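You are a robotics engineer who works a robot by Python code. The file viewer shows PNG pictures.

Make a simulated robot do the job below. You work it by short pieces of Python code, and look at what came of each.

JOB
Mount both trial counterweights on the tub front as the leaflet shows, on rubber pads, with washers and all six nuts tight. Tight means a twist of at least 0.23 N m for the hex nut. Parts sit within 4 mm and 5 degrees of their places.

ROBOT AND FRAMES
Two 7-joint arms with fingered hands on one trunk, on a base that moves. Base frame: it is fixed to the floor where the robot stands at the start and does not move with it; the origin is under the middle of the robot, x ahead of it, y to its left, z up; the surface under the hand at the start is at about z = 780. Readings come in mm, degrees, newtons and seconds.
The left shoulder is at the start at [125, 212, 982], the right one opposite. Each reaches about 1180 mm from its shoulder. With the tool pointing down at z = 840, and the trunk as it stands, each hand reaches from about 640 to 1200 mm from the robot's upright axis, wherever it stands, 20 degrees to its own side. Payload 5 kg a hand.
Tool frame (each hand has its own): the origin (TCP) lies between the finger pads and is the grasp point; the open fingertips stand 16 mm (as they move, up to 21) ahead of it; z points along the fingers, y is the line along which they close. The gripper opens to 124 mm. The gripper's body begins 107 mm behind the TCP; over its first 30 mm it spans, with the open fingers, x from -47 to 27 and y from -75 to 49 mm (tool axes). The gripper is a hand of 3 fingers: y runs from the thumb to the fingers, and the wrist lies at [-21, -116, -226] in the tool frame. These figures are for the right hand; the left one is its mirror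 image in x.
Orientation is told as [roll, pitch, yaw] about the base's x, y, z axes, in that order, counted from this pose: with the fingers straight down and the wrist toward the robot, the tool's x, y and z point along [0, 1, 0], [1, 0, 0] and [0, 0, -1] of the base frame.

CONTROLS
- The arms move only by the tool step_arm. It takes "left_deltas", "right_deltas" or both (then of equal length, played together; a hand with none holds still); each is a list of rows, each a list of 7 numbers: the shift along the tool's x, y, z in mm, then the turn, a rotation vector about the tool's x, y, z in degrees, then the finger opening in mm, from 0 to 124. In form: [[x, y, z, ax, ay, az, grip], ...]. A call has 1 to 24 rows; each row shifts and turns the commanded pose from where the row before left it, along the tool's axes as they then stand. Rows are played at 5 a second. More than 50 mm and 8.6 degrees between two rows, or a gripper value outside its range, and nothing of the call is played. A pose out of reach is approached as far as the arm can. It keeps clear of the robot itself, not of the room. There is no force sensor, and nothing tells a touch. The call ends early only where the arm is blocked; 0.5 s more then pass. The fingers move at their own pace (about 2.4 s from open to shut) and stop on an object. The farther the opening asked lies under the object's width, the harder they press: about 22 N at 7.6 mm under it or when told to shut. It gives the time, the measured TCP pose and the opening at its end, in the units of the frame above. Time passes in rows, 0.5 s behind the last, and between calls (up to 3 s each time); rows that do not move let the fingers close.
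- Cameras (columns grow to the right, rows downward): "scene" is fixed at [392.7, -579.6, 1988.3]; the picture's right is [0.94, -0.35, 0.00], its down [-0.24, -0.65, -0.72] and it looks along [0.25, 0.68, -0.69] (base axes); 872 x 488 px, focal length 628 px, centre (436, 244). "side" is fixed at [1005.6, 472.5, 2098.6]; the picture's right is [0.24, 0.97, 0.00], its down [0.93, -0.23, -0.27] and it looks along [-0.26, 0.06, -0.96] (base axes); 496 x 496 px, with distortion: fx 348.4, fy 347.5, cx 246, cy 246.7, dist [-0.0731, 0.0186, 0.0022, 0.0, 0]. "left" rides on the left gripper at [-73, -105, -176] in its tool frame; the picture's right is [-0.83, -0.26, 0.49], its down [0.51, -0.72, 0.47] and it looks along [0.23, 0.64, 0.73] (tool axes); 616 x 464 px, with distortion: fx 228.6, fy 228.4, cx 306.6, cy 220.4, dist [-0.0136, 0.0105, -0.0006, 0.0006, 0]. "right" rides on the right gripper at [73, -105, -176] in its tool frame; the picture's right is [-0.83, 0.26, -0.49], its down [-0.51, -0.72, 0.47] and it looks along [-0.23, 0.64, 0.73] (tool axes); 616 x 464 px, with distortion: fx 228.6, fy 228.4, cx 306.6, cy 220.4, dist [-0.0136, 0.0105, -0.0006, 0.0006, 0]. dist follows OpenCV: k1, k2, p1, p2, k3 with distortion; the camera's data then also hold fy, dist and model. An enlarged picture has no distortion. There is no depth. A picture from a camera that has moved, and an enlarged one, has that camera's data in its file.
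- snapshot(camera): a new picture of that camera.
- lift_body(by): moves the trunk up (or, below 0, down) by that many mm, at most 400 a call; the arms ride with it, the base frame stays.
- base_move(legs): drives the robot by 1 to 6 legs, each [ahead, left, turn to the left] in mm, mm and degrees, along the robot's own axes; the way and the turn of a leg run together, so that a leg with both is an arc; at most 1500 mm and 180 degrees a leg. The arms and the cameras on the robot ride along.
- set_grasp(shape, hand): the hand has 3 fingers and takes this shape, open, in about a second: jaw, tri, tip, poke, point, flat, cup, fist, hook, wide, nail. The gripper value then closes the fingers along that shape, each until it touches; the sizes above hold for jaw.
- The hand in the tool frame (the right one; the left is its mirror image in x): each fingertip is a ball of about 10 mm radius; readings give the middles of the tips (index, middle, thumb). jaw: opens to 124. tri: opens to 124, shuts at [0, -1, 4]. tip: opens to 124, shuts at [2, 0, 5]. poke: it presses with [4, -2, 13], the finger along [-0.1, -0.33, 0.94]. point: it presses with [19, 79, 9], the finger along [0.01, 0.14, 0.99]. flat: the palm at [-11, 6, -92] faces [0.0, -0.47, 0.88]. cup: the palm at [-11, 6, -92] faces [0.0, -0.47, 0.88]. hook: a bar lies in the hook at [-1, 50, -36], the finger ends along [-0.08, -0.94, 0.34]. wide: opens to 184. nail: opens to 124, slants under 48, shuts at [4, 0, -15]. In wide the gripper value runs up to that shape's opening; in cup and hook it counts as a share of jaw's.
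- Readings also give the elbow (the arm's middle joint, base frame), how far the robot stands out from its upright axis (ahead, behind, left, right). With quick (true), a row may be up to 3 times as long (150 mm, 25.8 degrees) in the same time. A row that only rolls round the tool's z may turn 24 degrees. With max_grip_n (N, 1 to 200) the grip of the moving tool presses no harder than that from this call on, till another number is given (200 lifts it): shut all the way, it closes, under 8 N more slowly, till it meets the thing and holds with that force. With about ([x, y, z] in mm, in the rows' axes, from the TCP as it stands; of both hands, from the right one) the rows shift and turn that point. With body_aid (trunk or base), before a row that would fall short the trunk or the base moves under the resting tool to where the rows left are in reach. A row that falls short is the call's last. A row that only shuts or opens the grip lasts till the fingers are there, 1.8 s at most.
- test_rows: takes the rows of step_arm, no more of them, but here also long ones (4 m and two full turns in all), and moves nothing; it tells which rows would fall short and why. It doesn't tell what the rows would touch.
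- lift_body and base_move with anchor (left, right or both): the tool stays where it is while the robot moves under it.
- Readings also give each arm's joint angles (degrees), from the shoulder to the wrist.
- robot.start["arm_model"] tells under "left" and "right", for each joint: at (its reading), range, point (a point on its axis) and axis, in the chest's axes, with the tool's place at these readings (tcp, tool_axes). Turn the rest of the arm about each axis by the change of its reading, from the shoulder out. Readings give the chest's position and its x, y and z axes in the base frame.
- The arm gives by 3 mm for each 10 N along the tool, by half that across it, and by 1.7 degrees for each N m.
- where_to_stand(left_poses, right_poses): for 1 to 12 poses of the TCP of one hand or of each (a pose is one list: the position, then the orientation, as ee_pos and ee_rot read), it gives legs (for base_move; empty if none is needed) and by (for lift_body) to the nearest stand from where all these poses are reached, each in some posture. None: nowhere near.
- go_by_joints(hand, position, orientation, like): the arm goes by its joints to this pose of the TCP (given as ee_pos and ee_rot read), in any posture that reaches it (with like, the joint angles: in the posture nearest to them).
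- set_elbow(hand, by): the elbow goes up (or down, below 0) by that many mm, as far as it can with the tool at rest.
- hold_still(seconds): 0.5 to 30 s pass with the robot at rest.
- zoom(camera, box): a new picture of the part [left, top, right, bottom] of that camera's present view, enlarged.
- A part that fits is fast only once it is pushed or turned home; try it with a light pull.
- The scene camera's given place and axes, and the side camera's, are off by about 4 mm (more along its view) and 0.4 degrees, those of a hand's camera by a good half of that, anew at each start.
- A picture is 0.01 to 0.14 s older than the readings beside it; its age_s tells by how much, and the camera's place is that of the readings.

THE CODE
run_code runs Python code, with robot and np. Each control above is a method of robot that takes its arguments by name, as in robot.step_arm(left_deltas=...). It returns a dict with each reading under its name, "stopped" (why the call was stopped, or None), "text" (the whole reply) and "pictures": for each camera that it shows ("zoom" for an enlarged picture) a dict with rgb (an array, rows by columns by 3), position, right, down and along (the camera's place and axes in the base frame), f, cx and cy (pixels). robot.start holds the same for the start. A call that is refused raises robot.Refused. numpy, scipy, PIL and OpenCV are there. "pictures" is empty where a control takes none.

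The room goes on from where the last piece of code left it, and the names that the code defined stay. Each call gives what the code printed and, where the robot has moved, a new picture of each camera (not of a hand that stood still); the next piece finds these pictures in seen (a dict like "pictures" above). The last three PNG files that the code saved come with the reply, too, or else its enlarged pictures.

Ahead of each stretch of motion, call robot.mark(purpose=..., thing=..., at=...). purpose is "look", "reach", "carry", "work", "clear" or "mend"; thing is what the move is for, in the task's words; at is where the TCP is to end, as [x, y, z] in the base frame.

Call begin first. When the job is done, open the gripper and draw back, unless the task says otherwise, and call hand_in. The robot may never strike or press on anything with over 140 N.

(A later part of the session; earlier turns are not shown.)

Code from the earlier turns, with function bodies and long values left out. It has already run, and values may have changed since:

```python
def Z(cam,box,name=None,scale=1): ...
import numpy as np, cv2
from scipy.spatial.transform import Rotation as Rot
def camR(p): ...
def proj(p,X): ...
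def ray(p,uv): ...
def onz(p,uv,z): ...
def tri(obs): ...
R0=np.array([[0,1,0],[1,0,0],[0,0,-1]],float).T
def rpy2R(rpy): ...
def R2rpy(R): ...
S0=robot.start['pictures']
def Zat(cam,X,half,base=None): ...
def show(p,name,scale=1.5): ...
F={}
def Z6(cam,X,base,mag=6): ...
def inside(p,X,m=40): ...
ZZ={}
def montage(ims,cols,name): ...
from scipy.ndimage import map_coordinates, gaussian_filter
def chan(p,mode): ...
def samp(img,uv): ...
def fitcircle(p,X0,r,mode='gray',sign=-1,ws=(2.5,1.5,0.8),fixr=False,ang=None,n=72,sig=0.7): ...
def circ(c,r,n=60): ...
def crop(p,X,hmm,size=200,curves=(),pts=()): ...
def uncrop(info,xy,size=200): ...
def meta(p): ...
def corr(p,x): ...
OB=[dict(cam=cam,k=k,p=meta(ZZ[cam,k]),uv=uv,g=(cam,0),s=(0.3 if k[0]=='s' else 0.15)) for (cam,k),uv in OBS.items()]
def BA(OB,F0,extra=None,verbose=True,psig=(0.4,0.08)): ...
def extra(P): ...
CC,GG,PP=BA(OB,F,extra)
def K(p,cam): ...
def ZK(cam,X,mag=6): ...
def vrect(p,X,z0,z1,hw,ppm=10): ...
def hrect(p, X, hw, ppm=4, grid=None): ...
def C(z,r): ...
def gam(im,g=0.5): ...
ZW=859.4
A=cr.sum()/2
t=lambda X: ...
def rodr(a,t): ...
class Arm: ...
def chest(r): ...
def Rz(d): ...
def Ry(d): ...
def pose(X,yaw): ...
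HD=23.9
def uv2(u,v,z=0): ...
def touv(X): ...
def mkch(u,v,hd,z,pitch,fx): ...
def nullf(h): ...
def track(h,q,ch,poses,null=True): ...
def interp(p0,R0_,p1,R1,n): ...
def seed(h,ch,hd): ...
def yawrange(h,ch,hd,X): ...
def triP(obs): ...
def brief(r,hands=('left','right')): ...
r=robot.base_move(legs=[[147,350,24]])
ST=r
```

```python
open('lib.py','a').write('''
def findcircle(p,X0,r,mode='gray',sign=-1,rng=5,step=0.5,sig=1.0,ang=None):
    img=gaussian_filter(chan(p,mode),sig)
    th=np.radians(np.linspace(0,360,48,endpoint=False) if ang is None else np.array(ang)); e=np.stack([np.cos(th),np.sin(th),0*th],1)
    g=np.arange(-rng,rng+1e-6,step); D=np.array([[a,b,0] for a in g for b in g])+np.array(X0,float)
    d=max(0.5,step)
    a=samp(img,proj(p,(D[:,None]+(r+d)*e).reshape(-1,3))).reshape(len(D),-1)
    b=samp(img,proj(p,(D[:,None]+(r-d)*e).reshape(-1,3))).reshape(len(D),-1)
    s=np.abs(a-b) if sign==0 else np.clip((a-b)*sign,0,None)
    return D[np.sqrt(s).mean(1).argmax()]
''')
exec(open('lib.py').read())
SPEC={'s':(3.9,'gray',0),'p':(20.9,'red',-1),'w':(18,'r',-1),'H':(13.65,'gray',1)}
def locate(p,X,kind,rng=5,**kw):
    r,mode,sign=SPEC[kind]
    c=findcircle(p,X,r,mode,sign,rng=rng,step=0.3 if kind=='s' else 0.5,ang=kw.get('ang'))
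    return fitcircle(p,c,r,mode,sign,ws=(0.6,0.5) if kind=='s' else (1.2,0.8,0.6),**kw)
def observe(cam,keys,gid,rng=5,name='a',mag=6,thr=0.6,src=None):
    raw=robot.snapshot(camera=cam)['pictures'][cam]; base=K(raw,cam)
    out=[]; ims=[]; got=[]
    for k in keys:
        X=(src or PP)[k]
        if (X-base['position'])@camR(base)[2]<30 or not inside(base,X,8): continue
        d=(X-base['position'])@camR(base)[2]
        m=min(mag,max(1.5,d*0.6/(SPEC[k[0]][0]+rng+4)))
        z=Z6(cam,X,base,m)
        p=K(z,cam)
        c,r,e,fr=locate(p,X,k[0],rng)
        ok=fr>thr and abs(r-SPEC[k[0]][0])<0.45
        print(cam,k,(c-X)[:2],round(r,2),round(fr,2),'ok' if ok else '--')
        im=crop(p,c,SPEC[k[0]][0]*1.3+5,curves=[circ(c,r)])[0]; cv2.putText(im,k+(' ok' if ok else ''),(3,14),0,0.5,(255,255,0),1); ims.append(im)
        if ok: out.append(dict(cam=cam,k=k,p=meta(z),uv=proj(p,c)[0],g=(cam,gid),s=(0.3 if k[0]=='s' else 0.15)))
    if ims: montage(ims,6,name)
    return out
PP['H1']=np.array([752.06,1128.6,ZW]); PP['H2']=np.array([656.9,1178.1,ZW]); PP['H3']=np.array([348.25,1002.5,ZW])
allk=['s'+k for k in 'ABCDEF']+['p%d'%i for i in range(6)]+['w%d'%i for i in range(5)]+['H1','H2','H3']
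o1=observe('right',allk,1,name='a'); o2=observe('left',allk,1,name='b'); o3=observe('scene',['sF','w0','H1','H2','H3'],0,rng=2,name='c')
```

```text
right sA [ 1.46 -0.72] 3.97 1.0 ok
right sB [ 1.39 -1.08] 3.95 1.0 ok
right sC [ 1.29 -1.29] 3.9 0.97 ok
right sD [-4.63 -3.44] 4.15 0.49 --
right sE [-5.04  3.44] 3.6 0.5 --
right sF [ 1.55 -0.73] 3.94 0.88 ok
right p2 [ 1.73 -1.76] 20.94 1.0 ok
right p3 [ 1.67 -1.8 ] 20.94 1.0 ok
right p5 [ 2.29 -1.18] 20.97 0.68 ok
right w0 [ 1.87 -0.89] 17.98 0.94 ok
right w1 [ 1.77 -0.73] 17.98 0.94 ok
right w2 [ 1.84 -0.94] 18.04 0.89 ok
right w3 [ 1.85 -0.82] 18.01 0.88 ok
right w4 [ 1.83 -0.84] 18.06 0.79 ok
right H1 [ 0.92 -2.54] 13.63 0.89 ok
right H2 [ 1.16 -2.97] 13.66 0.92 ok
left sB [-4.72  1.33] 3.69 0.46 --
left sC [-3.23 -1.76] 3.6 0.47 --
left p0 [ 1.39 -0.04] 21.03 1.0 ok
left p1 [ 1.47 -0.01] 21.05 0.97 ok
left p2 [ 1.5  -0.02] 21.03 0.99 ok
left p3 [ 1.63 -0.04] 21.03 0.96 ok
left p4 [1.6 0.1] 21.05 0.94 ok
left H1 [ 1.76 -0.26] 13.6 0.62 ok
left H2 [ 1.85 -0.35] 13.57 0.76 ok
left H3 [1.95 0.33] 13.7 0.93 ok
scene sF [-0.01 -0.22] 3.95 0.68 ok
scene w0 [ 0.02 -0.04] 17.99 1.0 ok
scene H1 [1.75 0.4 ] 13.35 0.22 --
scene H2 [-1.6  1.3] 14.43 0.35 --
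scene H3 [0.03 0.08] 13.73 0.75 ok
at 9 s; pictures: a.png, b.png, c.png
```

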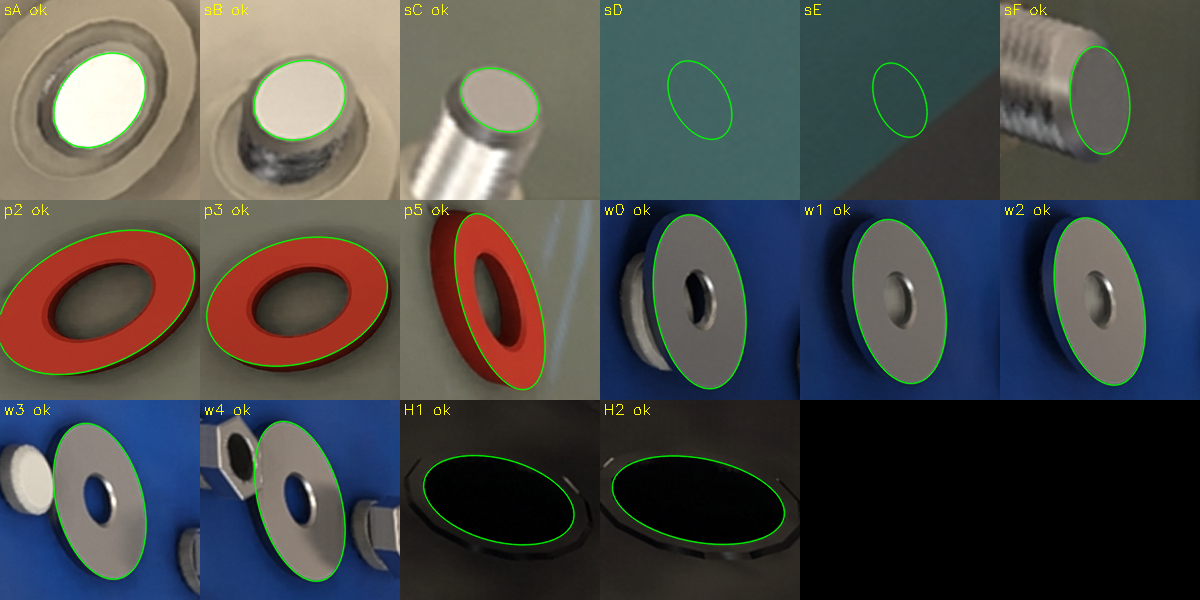

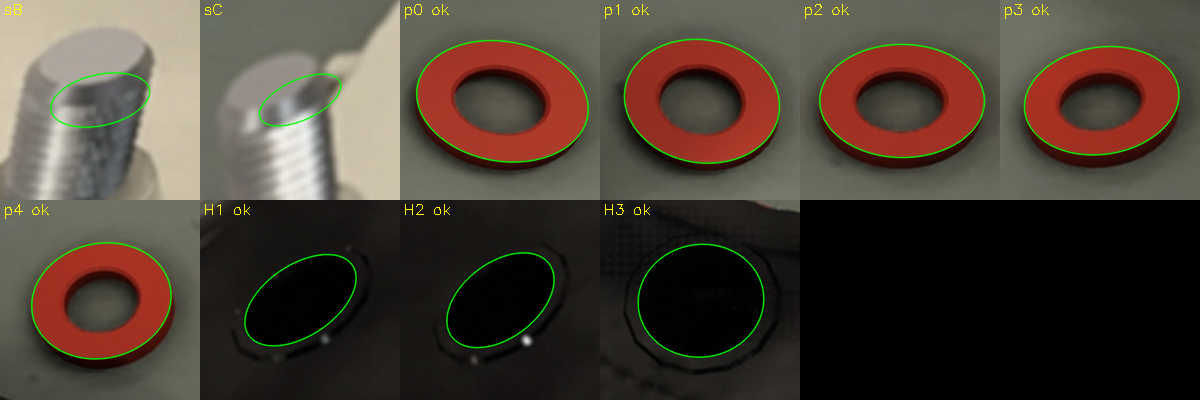

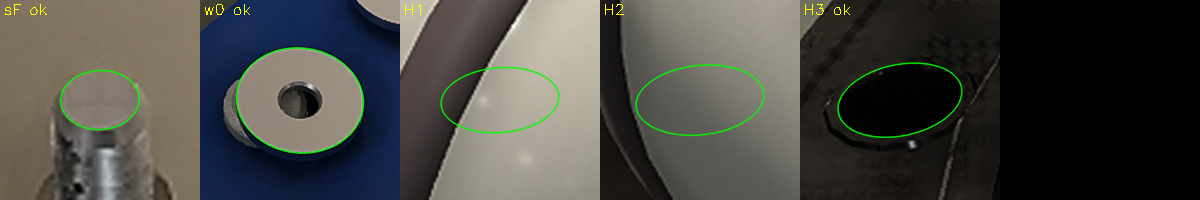

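```python
o4=observe('side',['H1','H2','H3'],0,rng=2,name='c')
OB+=o1+o2+o3+o4
def extra(P):
    r=[]
    z=np.array([P['s'+k][2] for k in 'ABCDEF']); r+=list((z-z.mean())/0.05); zs_=z.mean()
    z=np.array([P['p%d'%k][2] for k in range(6)]); r+=list((z-z.mean())/0.05); r.append((z.mean()-788)/2); zp=z.mean()
    z=np.array([P['w%d'%k][2] for k in range(3)]); r+=list((z-z.mean())/0.05)
    r.append((P['w3'][2]-P['w4'][2])/0.05)
    z=np.array([P['H%d'%k][2] for k in (1,2,3)]); r+=list((z-z.mean())/0.1)
    return np.array(r)
oldCC=CC
CC,GG,P2=BA(OB,PP,extra); PP.update(P2)
for g,x in GG.items(): print(g,x)
open('mv.py','w').write('''
CMD={}
def P6(X,yaw,roll=0,pitch=0): return np.array([X[0],X[1],X[2],roll,pitch,yaw],float)
def R6(p):
    # tilt (roll,pitch about base x,y) applied after the yaw
    return Rot.from_rotvec(np.radians([p[3],p[4],0])).as_matrix()@Rz(p[5])@R0
def to6(pos,rpy,near=None):
    R=rpy2R(rpy); z=R[:,2]; ax=np.cross([0,0,-1],z); s=np.linalg.norm(ax)
    rv=ax*(np.arcsin(min(s,1))/s if s>1e-9 else 1)
    Y=Rot.from_rotvec(-rv).as_matrix()@R@R0.T
    yaw=np.degrees(np.arctan2(Y[1,0],Y[0,0]))
    if near is not None: yaw+=360*np.round((near-yaw)/360)
    return np.r_[pos,np.degrees(rv[:2]),yaw]
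def meas(h,r=None):
    r=r or ST
    return to6(r[h+'_ee_pos'],r[h+'_ee_rot'],CMD[h][5] if h in CMD else None)
def path(h,wps,smooth=3,start=None):
    """wps: (pose6, grip or None, mm per row[, deg per row[, min rows]])"""
    cur=(CMD[h] if start is None else start).copy(); pts=[cur]
    for w in wps:
        nx=np.r_[w[0][:6],cur[6] if w[1] is None else w[1]]
        dv=w[3] if len(w)>3 else 8.0
        n=max(np.linalg.norm(nx[:3]-cur[:3])/w[2],np.linalg.norm(nx[3:6]-cur[3:6])/dv,w[4] if len(w)>4 else 1)
        n=int(np.ceil(n-1e-6))
        pts+=[cur+(nx-cur)*(i+1)/n for i in range(n)]; cur=nx
    A=np.array(pts)
    if smooth>1:
        B=np.vstack([A[:1]]*(smooth-1)+[A]+[A[-1:]]*(smooth-1))
        A=np.array([B[i:i+smooth].mean(0) for i in range(len(B)-smooth+1)])
    return A
def rows(A):
    out=[]
    for a,b in zip(A[:-1],A[1:]):
        Ra,Rb=R6(a),R6(b)
        out.append([float(v) for v in np.r_[Ra.T@(b[:3]-a[:3]),np.degrees(Rot.from_matrix(Ra.T@Rb).as_rotvec()),np.clip(b[6],0,184)]])
    return out
LOG=[]
def play(paths,quiet=False,**kw):
    global ST
    n=max(len(A) for A in paths.values())
    paths={h:np.vstack([A]+[A[-1:]]*(n-len(A))) for h,A in paths.items()}
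    RW={h:rows(A) for h,A in paths.items()}
    k=int(np.ceil((n-1)/24)); cuts=np.linspace(0,n-1,k+1).round().astype(int)
    for i,j in zip(cuts[:-1],cuts[1:]):
        r=robot.step_arm(**{h+'_deltas':RW[h][i:j] for h in paths},**kw); ST=r
        for h in paths: CMD[h]=paths[h][j].copy(); LOG.append((h,CMD[h].copy(),meas(h),{k:v for k,v in r.items() if k!='pictures'}))
        if r['stopped']:
            print(r['text']); raise RuntimeError('stopped: %s'%r['stopped'])
    if not quiet:
        for h in paths: stat(h)
    return r
def stat(h):
    m=meas(h); r=ST
    print('t',r['t'],h,'at',m,'err',m-CMD[h][:6],'grip',r[h+'_grip_width'],'tips',r[h+'_fingertips'],'q',r[h+'_joint angles'],'elbow',r[h+'_elbow'])
def go(h,wps,smooth=3,**kw): return play({h:path(h,wps,smooth)},**kw)
def test(h,wps,smooth=3,start=None):
    A=path(h,wps,smooth); RW=rows(A); n=len(RW)
    if n>24:
        idx=np.unique(np.linspace(0,n,25).round().astype(int)); RW=rows(A[idx])
    print(n,'rows:',robot.test_rows(**{h+'_deltas':RW})['text'])
def grip(h,g,**kw):
    A=np.array([CMD[h],np.r_[CMD[h][:6],g]]); return play({h:A},**kw)
''')
exec(open('mv.py').read())
for h in('left','right'): CMD[h]=np.r_[meas(h)[:3],0,0,23.9 if h=='left' else 23.7,124]
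print(CMD)
test('right',[(P6(PP['p5']+[0,0,130],10),60,48),(P6(PP['p5']+[0,0,10],10),60,20)])
```

```text
side H1 [0.09 0.21] 13.66 0.78 ok
side H2 [0.02 0.17] 13.73 0.79 ok
side H3 [0.05 0.17] 13.75 0.78 ok
scene [-3.13 -0.01  4.39 -0.18 -0.04  0.3 ] +- [1.72 1.49 2.05 0.04 0.05 0.05]
side [ 0.25 -0.16 -3.49  0.15  0.19  0.22] +- [1.67 1.57 1.79 0.04 0.05 0.06]
left [-0.73 -0.3  -0.78  0.23 -0.17 -0.06] +- [1.05 1.04 1.23 0.07 0.07 0.07]
right [-0.35 -0.41  1.5  -0.08 -0.08  0.18] +- [1.14 1.11 1.27 0.07 0.07 0.07]
H1 [ 754.15 1127.54  859.46] +- [1.62 1.56 1.27] []
H2 [ 659.15 1177.06  859.45] +- [1.56 1.54 1.27] []
H3 [ 350.34 1002.61  859.47] +- [1.28 1.23 1.27] []
p0 [366.68 817.31 787.53] +- [1.22 1.14 1.32] []
p1 [357.96 900.64 787.53] +- [1.25 1.19 1.32] []
p2 [449.07 829.72 787.52] +- [1.27 1.18 1.32] []
p3 [522.74 871.97 787.52] +- [1.34 1.25 1.32] []
p4 [448.89 987.8  787.51] +- [1.34 1.3  1.32] []
p5 [958.77 -56.33 787.52] +- [1.73 1.57 1.32] []
sA [534.5  658.93 900.66] +- [1.27 1.13 1.25] [('le', 0.59)]
sB [592.07 749.54 900.66] +- [1.34 1.2  1.25] []
sC [821.52 855.08 900.66] +- [1.58 1.41 1.25] []
sD [968.73 532.17 900.66] +- [1.67 1.4  1.25] [('le', 0.35)]
sE [911.03 441.72 900.66] +- [1.6  1.35 1.25] []
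sF [681.58 336.51 900.66] +- [1.36 1.19 1.25] []
w0 [769.28 180.67 797.58] +- [1.47 1.3  1.31] []
w1 [816.09 209.93 797.56] +- [1.52 1.32 1.31] []
w2 [843.96 145.75 797.57] +- [1.56 1.37 1.31] []
w3 [885.44 208.92 789.54] +- [1.59 1.37 1.31] []
w4 [913.72 134.85 789.54] +- [1.63 1.42 1.31] []
rms 0.1171814728858006
('left', 0) [-0.2  -0.12  0.05  0.04 -0.04  0.01]
('left', 1) [ 0.16  0.1  -0.07  0.    0.01 -0.02]
('right', 0) [ 0.01  0.14  0.26 -0.02 -0.   -0.02]
('right', 1) [-0.03 -0.17 -0.22  0.01 -0.01  0.05]
{'left': array([ 228.7, 1033.4, 1126. ,    0. ,    0. ,   23.9,  124. ]), 'right': array([ 647.4,  651.8, 1128.2,    0. ,    0. ,   23.7,  124. ])}
25 rows: every row is in reach
right fingertips at the last pose, as now bent (base frame): [[1027.0, -36.0, 794.0], [1033.0, -60.0, 793.0], [888.0, -69.0, 796.0]]
at 9 s; pictures: scene, side, c.png
```

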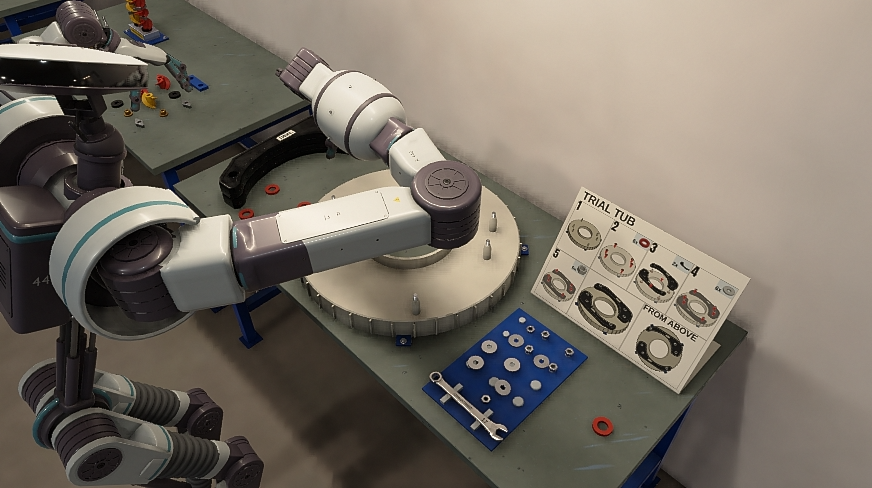

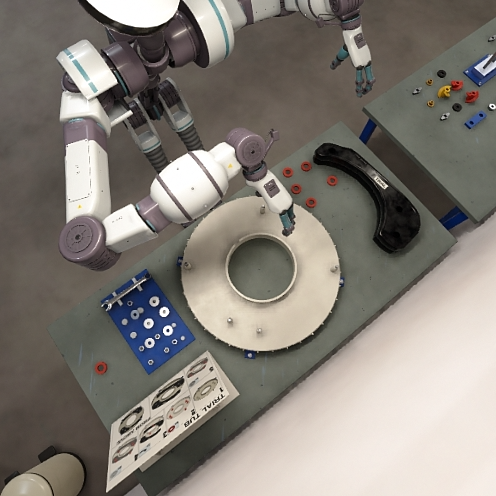

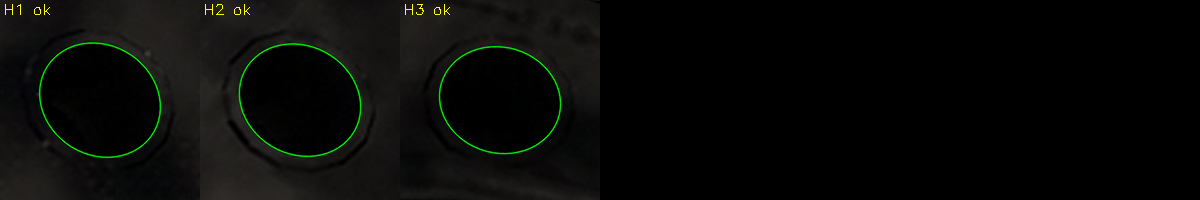

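```python
X=PP['p5']
robot.mark(purpose='reach',thing='rubber pad',at=[float(X[0]),float(X[1]),800.])
go('right',[(P6(X+[-20,40,140],8),56,48),(P6(X+[0,0,60],5),56,35)])
o=observe('right',['p5','w1','w2','w3','w4'],2)
z=Z('right',[240,140,400,300],'b',2)
```

```text
t 14.0 right at [958.4  -55.9  848.5    0.09   0.11   5.  ] err [-0.37  0.43  0.98  0.09  0.11 -0.  ] grip 56.5 tips [[6.8, 39.0, 5.1], [-15.6, 38.3, 4.8], [-0.3, -38.9, 3.9]] q [84.0, 86.0, -85.4, 84.7, 70.4, -31.7, 31.1] elbow [459.0, -210.7, 1253.5]
right p5 [ 2.23 -1.24] 21.02 0.86 ok
right w4 [ 1.64 -0.34] 18.1 1.0 ok
at 14 s; pictures: scene, right, side, a.png, b.png
```

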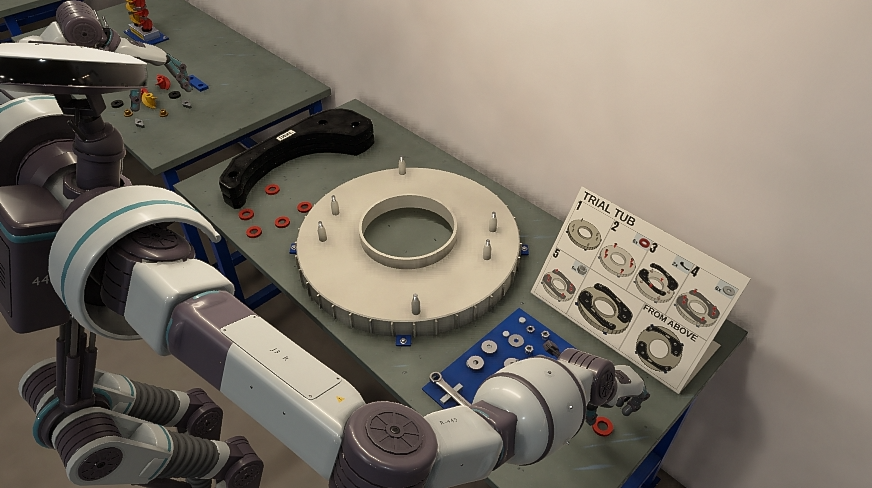

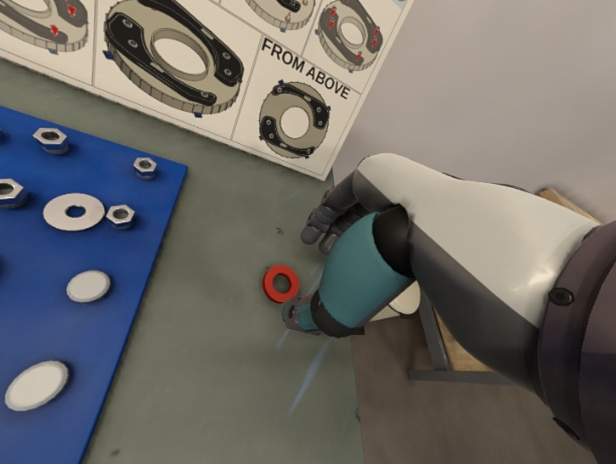

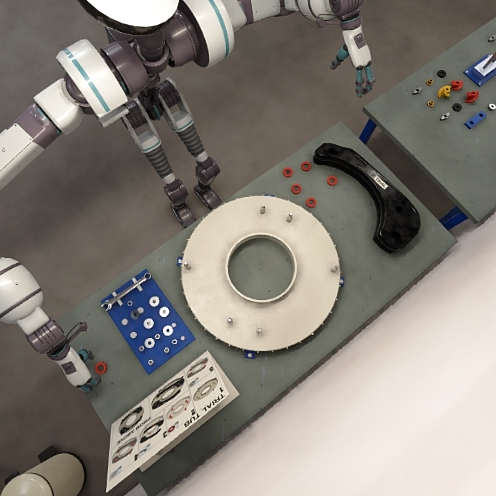

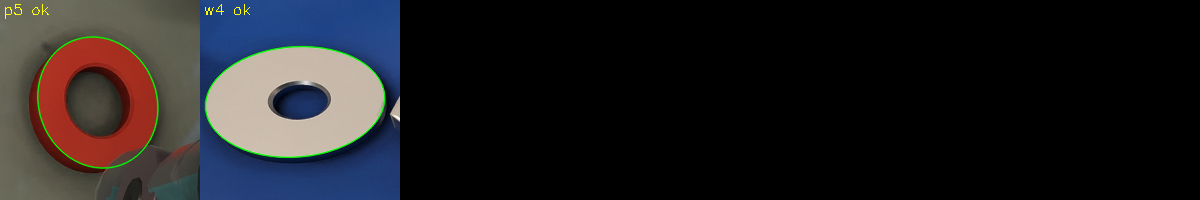

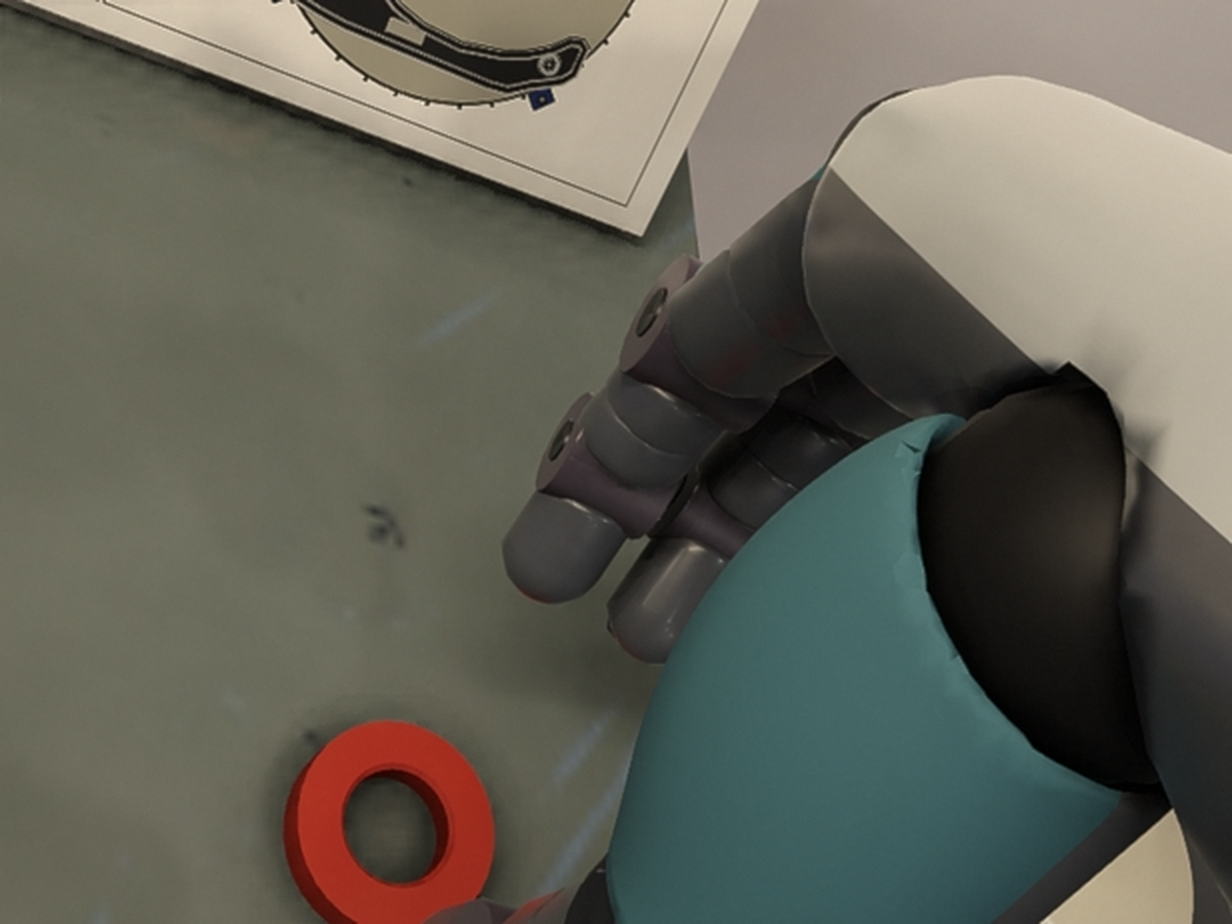

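```python
def toolT(h,r=None):
    r=r or ST; return np.array(r[h+'_ee_pos'],float),rpy2R(r[h+'_ee_rot'])
def tipsW(h,r=None):
    t,R=toolT(h,r); return t+np.array((r or ST)[h+'_fingertips'])@R.T
def ball(p,X,r):
    d=X-p['position']; L=np.linalg.norm(d); d/=L; a=np.cross(d,[0,0,1]); a/=np.linalg.norm(a); b=np.cross(d,a)
    th=np.linspace(0,2*np.pi,60); return X-d*r*r/L+r*np.sqrt(1-(r/L)**2)*(np.cos(th)[:,None]*a+np.sin(th)[:,None]*b)
def looktips(h,cams_,hm=60,size=600,name='a',extra=(),g=0.7,off=(0,0,0),mags=None):
    T=tipsW(h); ims=[]; X=T.mean(0)*0.5+0.5*toolT(h)[0]+off
    for cam in cams_:
        base=K(robot.snapshot(camera=cam)['pictures'][cam],cam)
        d=(X-base['position'])@camR(base)[2]
        m=min(6,max(1.01,base['rgb'].shape[0]/2/(hm*base['f']/d)))
        z=Z6(cam,X,base,m)
        if z is None: continue
        p=K(z,cam); p=dict(p,rgb=gam(p['rgb'],g))
        ims.append(crop(p,X,hm,size,[ball(p,t,10) for t in T]+list(extra))[0])
    montage(ims,len(ims),name)
looktips('right',['right','scene','side'],65,550)
for c,p in [('right',robot.snapshot(camera='right')['pictures']['right'])]:
    t,R=toolT('right'); print(R.T@(p['position']-t), camR(p)@R)
for c in ['left','right']:
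    t,R=toolT(c,robot.start); p=S0[c]; print(R.T@(p['position']-t), camR(p)@R)
```

```text
[  70.95 -105.55 -176.49] [[-0.83  0.26 -0.49]
 [-0.51 -0.72  0.47]
 [-0.23  0.64  0.73]]
[ -72.  -105.5 -175. ] [[-0.83 -0.26  0.49]
 [ 0.51 -0.72  0.47]
 [ 0.23  0.64  0.73]]
[  74.33 -105.36 -176.2 ] [[-0.83  0.26 -0.49]
 [-0.51 -0.72  0.47]
 [-0.23  0.64  0.73]]
at 14 s; pictures: a.png
```

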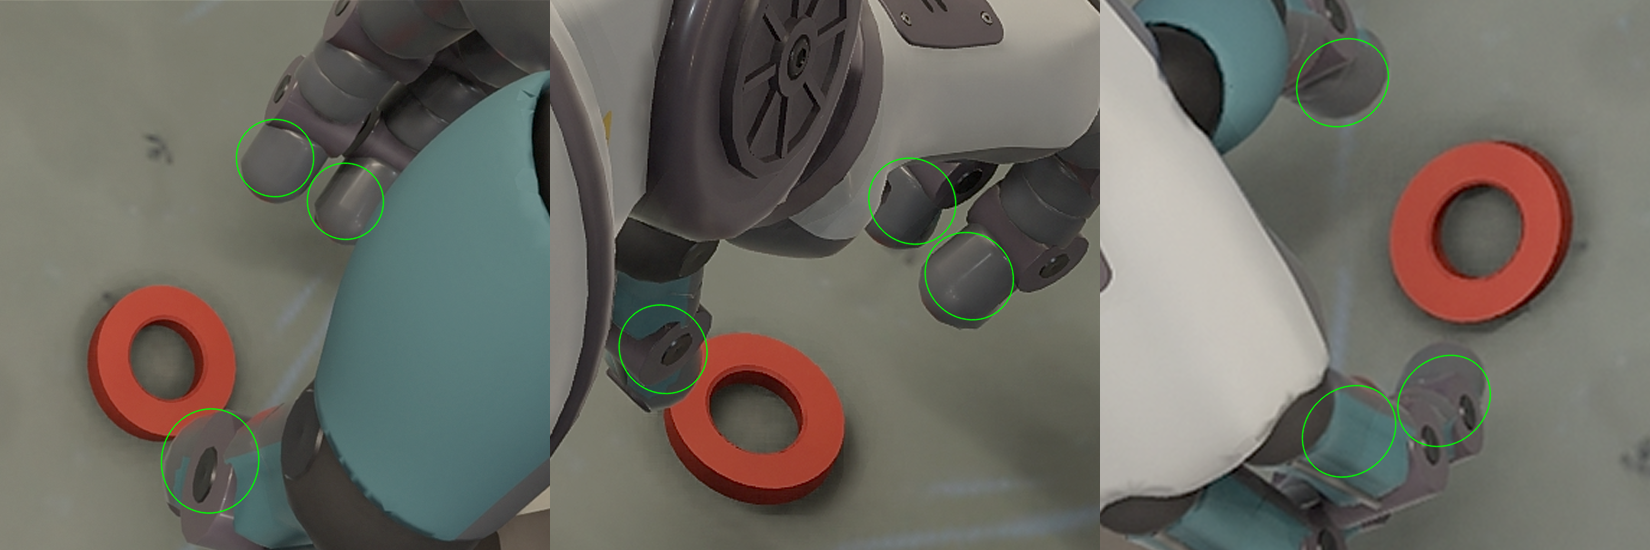

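```python
OB+=o
MLOG={'left':[],'right':[]}
def logmount(h,r,p):
    t,R=toolT(h,r); MLOG[h].append((R.T@(p['position']-t),camR(p)@R))
for c in ['left','right']: logmount(c,robot.start,S0[c])
logmount('right',ST,ST['pictures']['right'])
def mount(h):
    M=np.diag([-1,1,1.])
    ts=[];Rs=[]
    for hh in MLOG:
        for t,R in MLOG[hh]:
            if hh==h: ts.append(t); Rs.append(R)
            else: ts.append(M@t); Rs.append(M@R@M)
    t=np.mean(ts,0); nom=np.array([73 if h=='right' else -73,-105.3,-176.]); t=np.clip(t,nom-0.4,nom+0.4)
    u,_,vt=np.linalg.svd(np.mean(Rs,0)); return t,u@vt
def camtool(h,raw):
    t,Rm=mount(h); R=camR(raw).T@Rm
    return np.array(raw['position'])-R@t,R
raw=robot.snapshot(camera='right')['pictures']['right']
tc,Rc=camtool('right',raw); print(tc,R2rpy(Rc),CMD['right'])
Xm=PP['p5']+[2.23,-1.24,0]
d=Xm-(tc+Rc@[-3,1,0]); print(d)
G=CMD['right'].copy(); G[:2]+=d[:2]; G[2]=795
A=G.copy(); A[2]=808
robot.mark(purpose='reach',thing='rubber pad',at=[float(v) for v in G[:3]])
go('right',[(A,56,20),(G,56,7)])
logmount('right',ST,ST['pictures']['right'])
tc,Rc=camtool('right',ST['pictures']['right']); print(tc,R2rpy(Rc))
looktips('right',['right','scene','side'],55,550)
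```

```text
Traceback (most recent call last):
  File "code23", line 7, in <module>
    logmount('right',ST,ST['pictures']['right'])
                        ~~~~~~~~~~~~~~^^^^^^^^^
KeyError: 'right'
at 14 s; pictures: none, as the robot has not moved
```

```python
def snap(c): return robot.snapshot(camera=c)['pictures'][c]
raw=snap('right'); logmount('right',ST,raw)
def mount(h):
    M=np.diag([-1,1,1.])
    ts=[];Rs=[]
    for hh in MLOG:
        for t,R in MLOG[hh]:
            if hh==h: ts.append(t); Rs.append(R)
            else: ts.append(M@t); Rs.append(M@R@M)
    t=np.mean(ts,0); nom=np.array([73 if h=='right' else -73,-105.3,-176.]); t=np.clip(t,nom-0.4,nom+0.4)
    u,_,vt=np.linalg.svd(np.mean(Rs,0)); return t,u@vt
def camtool(h,raw):
    t,Rm=mount(h); R=camR(raw).T@Rm
    return np.array(raw['position'])-R@t,R
tc,Rc=camtool('right',raw); print(tc,R2rpy(Rc),CMD['right'])
for hh in MLOG:
    for t,R in MLOG[hh]: print(hh,t,np.degrees(Rot.from_matrix(R@mount(hh)[1].T).as_rotvec()))
Xm=PP['p5']+[2.23,-1.24,0]
d=Xm-(tc+Rc@[-3,1,0]); print(d)
G=CMD['right'].copy(); G[:2]+=d[:2]; G[2]=795
A=G.copy(); A[2]=808
robot.mark(purpose='reach',thing='rubber pad',at=[float(v) for v in G[:3]])
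go('right',[(A,56,20),(G,56,7)])
raw=snap('right'); logmount('right',ST,raw)
tc,Rc=camtool('right',raw); print(tc,R2rpy(Rc))
looktips('right',['right','scene','side'],55,550)
```

```text
[958.34 -57.84 849.12] [0.06 0.11 4.92] [958.77 -56.33 847.52   0.     0.     5.    56.  ]
left [ -72.  -105.5 -175. ] [ 0.04 -0.03  0.07]
right [  74.33 -105.36 -176.2 ] [-0.1   0.03  0.1 ]
right [  70.95 -105.55 -176.49] [ 0.06 -0.06 -0.03]
[  1.4    3.18 -61.59]
t 15.7 right at [963.3  -54.5  799.3    0.03  -0.3    4.9 ] err [ 3.12 -1.35  4.3   0.03 -0.3  -0.1 ] grip 56.2 tips [[7.7, 36.9, 5.4], [-14.2, 36.8, 4.1], [-0.3, -38.9, 3.9]] q [80.2, 82.7, -86.3, 81.0, 67.7, -26.9, 34.0] elbow [474.4, -193.9, 1236.5]
[962.57 -55.73 798.83] [ 0.04 -0.3   4.78]
at 16 s; pictures: scene, right, side, a.png
```

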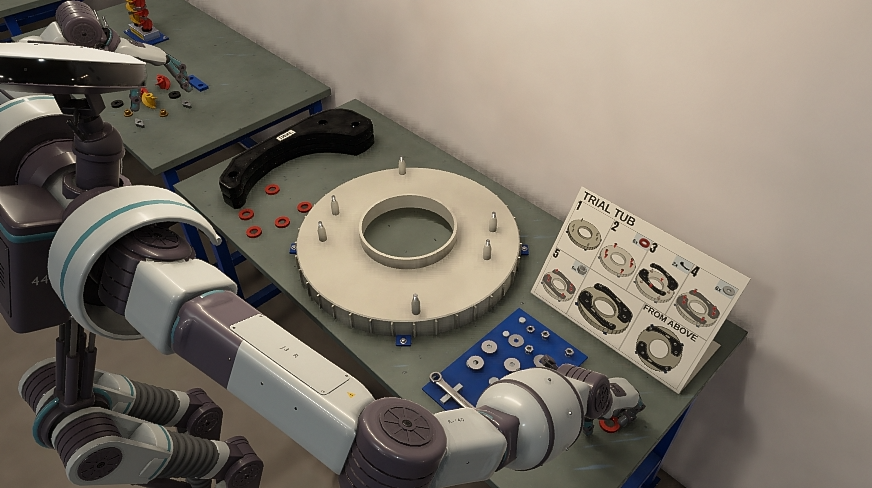

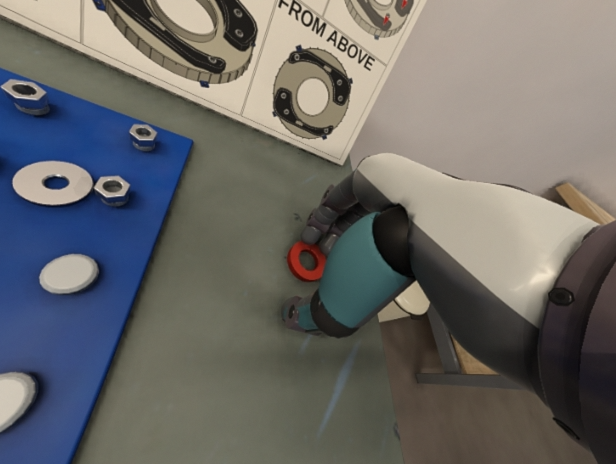

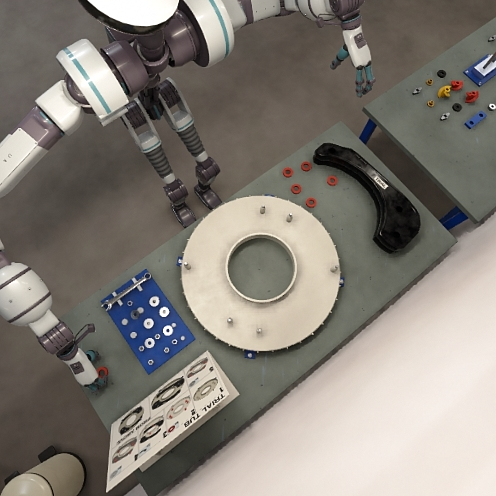

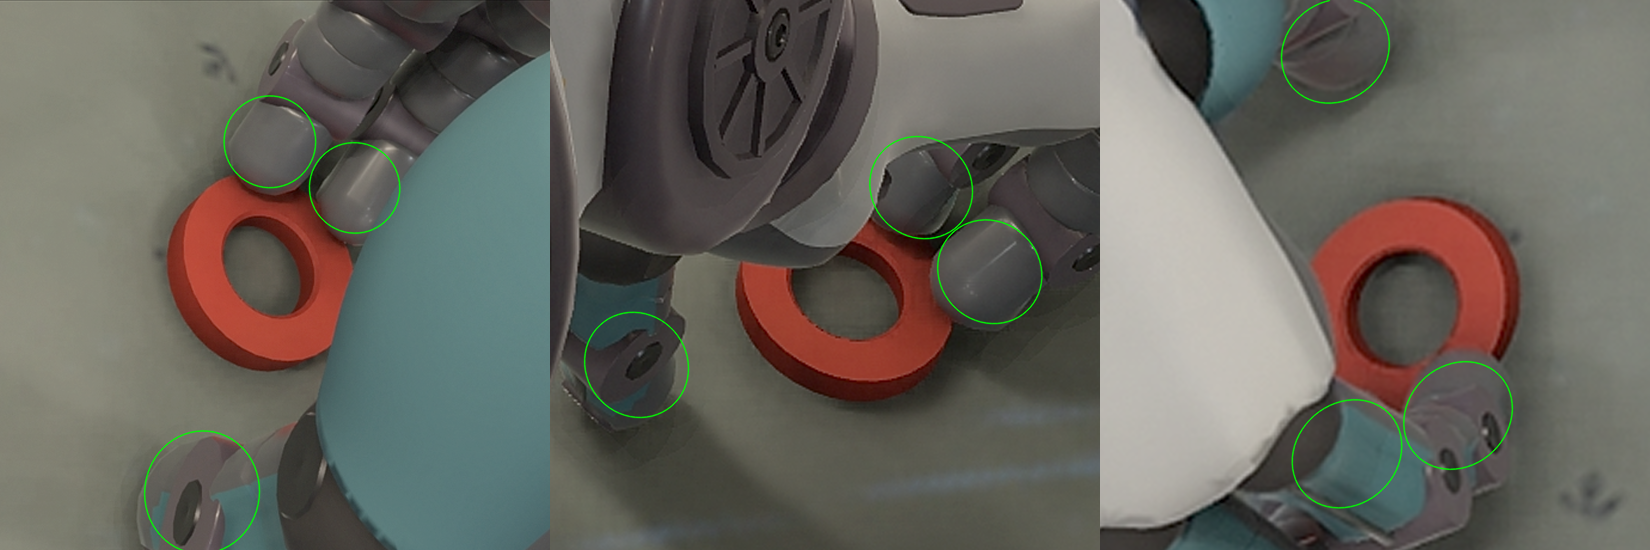

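```python
G=CMD['right'].copy(); G[2]=799.2
go('right',[(G,52,5)],smooth=1,max_grip_n=10)
grip('right',0,max_grip_n=10)
raw=snap('right'); logmount('right',ST,raw)
tc,Rc=camtool('right',raw); print(tc,R2rpy(Rc))
looktips('right',['right','scene','side'],55,550)
```

```text
t 16.4 right at [962.4  -55.   800.2    0.2    0.02   5.  ] err [ 2.22 -1.85  1.    0.2   0.02  0.  ] grip 49.2 tips [[7.6, 34.2, 4.8], [-14.7, 35.6, 5.3], [-0.2, -32.7, 2.9]] q [80.4, 82.8, -86.1, 81.1, 68.4, -27.3, 33.3] elbow [475.6, -196.9, 1237.9]
t 18.1 right at [962.9  -54.9  802.2    0.21  -0.08   4.9 ] err [ 2.72 -1.75  3.    0.21 -0.08 -0.1 ] grip 10.2 tips [[8.1, 11.8, 6.4], [-15.1, 19.6, 5.0], [-0.5, -20.7, 3.9]] q [80.5, 82.8, -86.0, 81.1, 68.6, -27.5, 33.2] elbow [474.9, -197.5, 1238.4]
[963.3  -54.36 802.77] [ 0.19 -0.06  4.88]
at 18 s; pictures: scene, right, side, a.png
```

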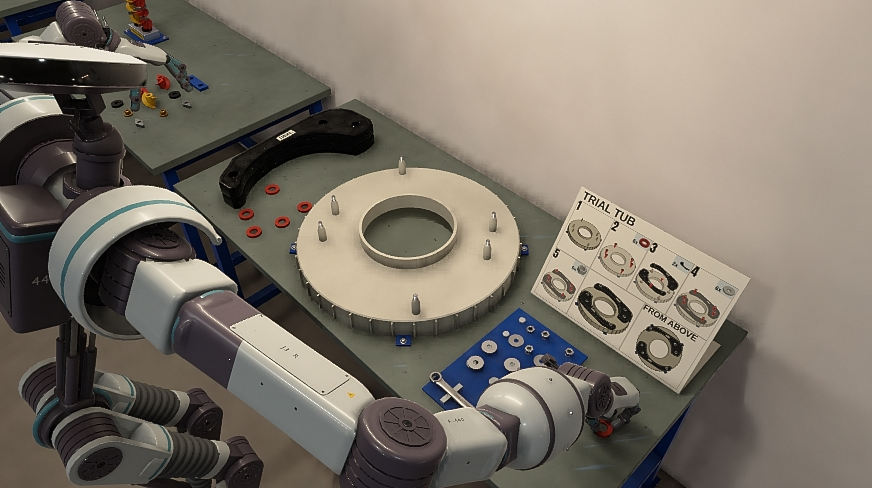

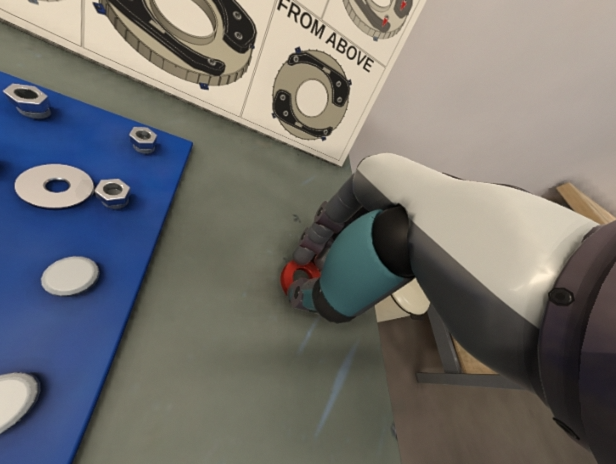

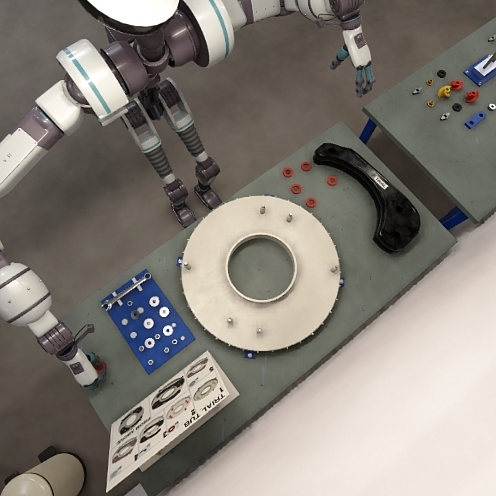

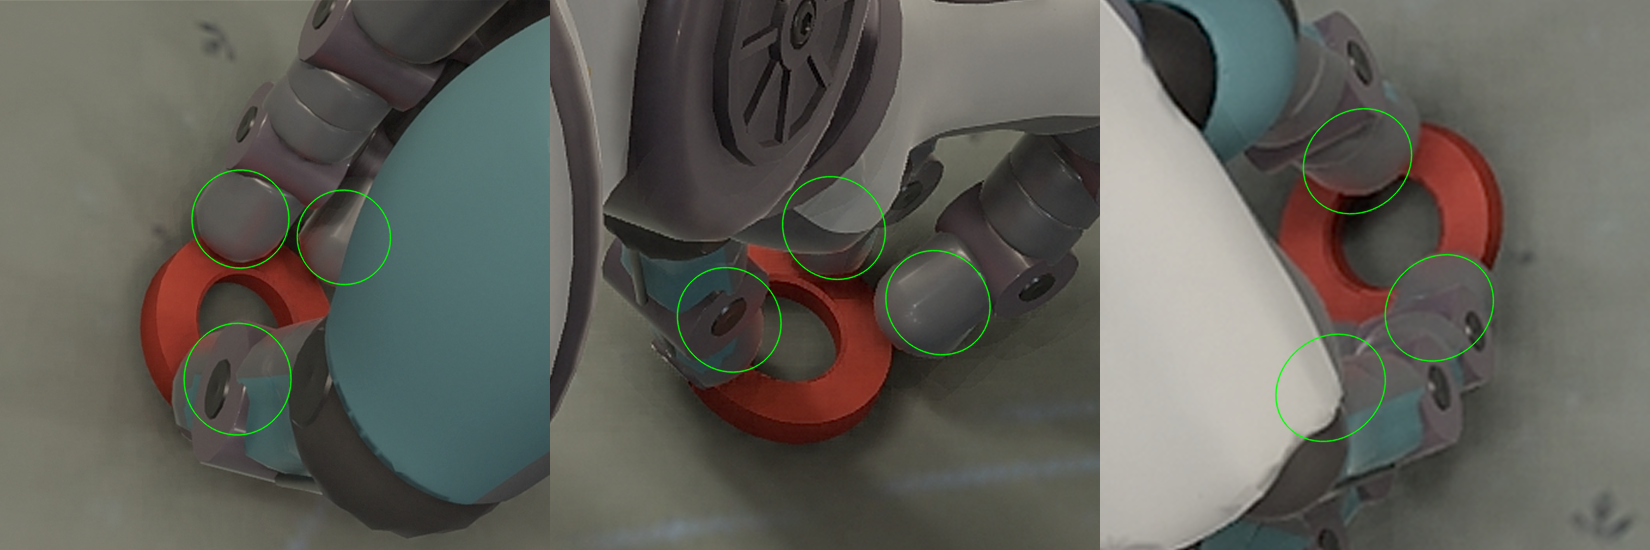

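```python
open('lib.py','a').write('''
def hexpts(c,a,ap=8.5):
    th=np.radians(a+30+60*np.arange(7)); return np.array(c)+ap/np.cos(np.pi/6)*np.stack([np.cos(th),np.sin(th),0*th],1)
''')
exec(open('lib.py').read())
SPEC['n']=(5.3,'gray',1); SPEC['d']=(10,'r',-1)
ZS={(c,k):K(p,c) for (c,k),p in ZZ.items()}
for k in ['n%d'%i for i in range(6)]+['d0','d1','d2','d3','w5']:
    uv=proj(ZZ['side',k],F[k]); z={'n0':793.55,'n3':793.55,'w5':793}.get(k,801.55 if k[0]=='n' else 793.55)
    PP[k]=onz(ZS['side',k],uv,z)[0]
ims=[]; on=[]
for c in ['side','scene','right']:
    for k in ['n%d'%i for i in range(6)]:
        p=ZS[c,k]; cc,r,e,fr=locate(p,PP[k],'n',1.5)
        print(c,k,(cc-PP[k])[:2],round(r,2),round(fr,2))
        ims.append(crop(p,cc,13,200,[circ(cc,r)])[0])
        if fr>0.6 and not (c=='scene' and k=='n0'): on.append(dict(cam=c,k=k,p=meta(ZZ[c,k]),uv=proj(p,cc)[0],g=(c,0),s=0.2))
montage(ims,6,'b')
o=observe('right',['w3','w4','n1','n2','n4','n5'],3,rng=4)
```

```text
side n0 [0.38 0.12] 5.48 0.82
side n1 [0.41 0.24] 5.63 0.65
side n2 [ 0.6  -0.28] 5.56 0.79
side n3 [ 0.31 -0.13] 5.52 0.75
side n4 [-0.11 -0.09] 5.56 0.75
side n5 [ 0.46 -0.48] 5.57 0.89
scene n0 [-0.47 -1.98] 4.78 0.36
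scene n1 [ 0.39 -0.08] 5.26 0.94
scene n2 [ 0.57 -0.43] 5.29 1.0
scene n3 [ 0.22 -0.26] 5.22 0.97
scene n4 [-0.09 -0.17] 5.27 0.94
scene n5 [ 0.58 -0.55] 5.26 0.97
right n0 [0.69 0.23] 5.31 0.97
right n1 [0.91 0.34] 5.23 0.97
right n2 [ 1.02 -0.03] 5.24 0.9
right n3 [0.8  0.06] 5.17 0.93
right n4 [0.46 0.15] 5.18 0.93
right n5 [ 0.97 -0.13] 5.18 0.79
right w4 [ 2.44 -0.46] 18.06 0.99 ok
right n2 [ 3.14 -1.03] 5.37 1.0 ok
right n4 [ 2.74 -0.29] 5.36 0.97 ok
right n5 [ 3.31 -1.09] 5.33 0.99 ok
at 18 s; pictures: b.png, a.png
```

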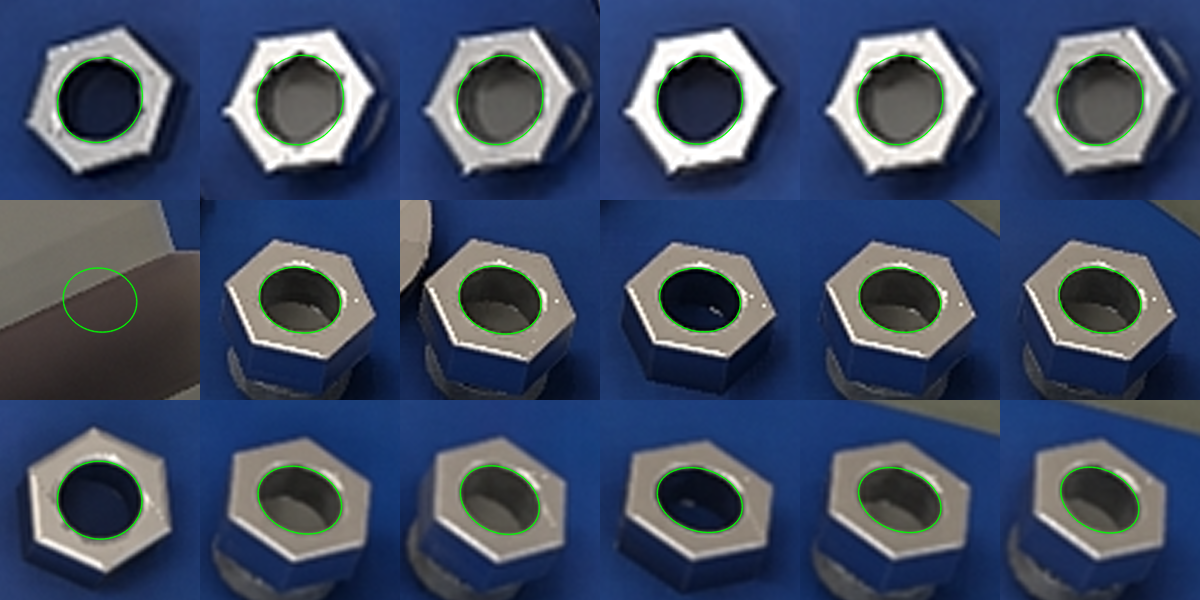

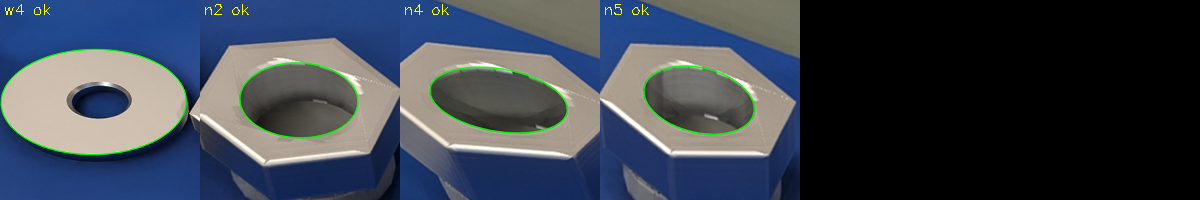

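```python
OB+=on+o
def extra(P):
    r=[]
    z=np.array([P['s'+k][2] for k in 'ABCDEF']); r+=list((z-z.mean())/0.05)
    z=np.array([P['p%d'%k][2] for k in range(6)]); r+=list((z-z.mean())/0.05); r.append((z.mean()-788)/2)
    z=np.array([P['w%d'%k][2] for k in range(3)]); r+=list((z-z.mean())/0.05)
    r.append((P['w3'][2]-P['w4'][2])/0.05)
    z=np.array([P['H%d'%k][2] for k in (1,2,3)]); r+=list((z-z.mean())/0.1)
    z=np.array([P['n%d'%k][2] for k in (1,2,4,5)]); r+=list((z-z.mean())/0.05); r.append((P['n0'][2]-P['n3'][2])/0.05)
    return np.array(r)
CC,GG,P2=BA(OB,PP,extra,psig=(0.6,0.06)); PP.update(P2)
for g,x in GG.items(): print(g,x)
raw=snap('right'); q=corr(raw,CC['right']+GG['right',3]); print(q['position']-K(raw,'right')['position'])
a=ZK('scene',[960,-55,795]); b=ZK('right',[960,-55,795],5); c=ZK('side',[960,-55,795])
montage([gam(crop(x,[958,-55,800],45,800)[0],0.6) for x in(a,b)],2,'a')
```

```text
scene [-2.07 -0.11  2.4  -0.18 -0.05  0.27] +- [1.57 1.46 1.65 0.04 0.05 0.04]
side [ 0.61  0.02 -5.15  0.14  0.17  0.19] +- [1.57 1.5  1.52 0.04 0.05 0.05]
left [-0.54 -0.57 -1.13  0.23 -0.2  -0.09] +- [1.09 1.09 1.28 0.06 0.06 0.06]
right [-0.61  0.08  1.53 -0.03 -0.06  0.18] +- [1.15 1.09 1.3  0.06 0.06 0.06]
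H1 [ 754.46 1127.98  859.45] +- [1.52 1.42 1.23] []
H2 [ 659.33 1177.46  859.44] +- [1.5  1.42 1.23] []
H3 [ 350.34 1002.56  859.45] +- [1.31 1.22 1.23] []
n0 [754.28  87.21 793.35] +- [1.27 1.19 1.26] []
n1 [900.03 169.18 801.38] +- [1.34 1.24 1.24] []
n2 [927.99 105.05 801.38] +- [1.36 1.26 1.24] []
n3 [932.72 225.2  793.35] +- [1.37 1.25 1.26] []
n4 [955.04 193.1  801.39] +- [1.38 1.27 1.24] []
n5 [982.9  128.96 801.38] +- [1.4  1.29 1.24] []
p0 [366.83 817.13 787.41] +- [1.23 1.14 1.25] []
p1 [358.05 900.53 787.41] +- [1.27 1.18 1.25] []
p2 [449.3  829.62 787.4 ] +- [1.26 1.16 1.25] []
p3 [523.01 871.95 787.4 ] +- [1.3  1.2  1.25] []
p4 [449.02 987.84 787.39] +- [1.33 1.25 1.25] []
p5 [960.18 -57.17 787.41] +- [1.4  1.33 1.24] []
sA [534.86 658.74 900.63] +- [1.22 1.11 1.21] [('le', 0.58)]
sB [592.44 749.48 900.63] +- [1.28 1.17 1.21] []
sC [822.13 855.33 900.64] +- [1.43 1.31 1.21] []
sD [969.75 532.12 900.64] +- [1.42 1.28 1.21] [('le', 0.36)]
sE [912.01 441.53 900.63] +- [1.37 1.23 1.21] []
sF [682.28 336.05 900.63] +- [1.22 1.11 1.21] []
w0 [770.25 180.07 797.45] +- [1.26 1.16 1.24] []
w1 [817.11 209.38 797.43] +- [1.29 1.18 1.24] []
w2 [845.06 145.14 797.45] +- [1.31 1.21 1.24] []
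w3 [886.55 208.41 789.44] +- [1.33 1.22 1.24] []
w4 [914.89 134.27 789.45] +- [1.35 1.25 1.24] []
rms 0.11010289268048551
('left', 0) [-0.27 -0.36  0.15  0.04 -0.02  0.01]
('left', 1) [ 0.2   0.28 -0.22 -0.01 -0.   -0.02]
('right', 0) [ 0.62 -0.01  0.45  0.01  0.03 -0.01]
('right', 1) [ 0.45 -0.61 -0.47  0.02 -0.01  0.03]
('right', 2) [-0.44  0.19  0.3  -0.02 -0.01  0.03]
('right', 3) [-0.73  0.39 -0.19 -0.01 -0.02 -0.03]
[-0.64  0.4  -0.41]
at 18 s; pictures: a.png
```

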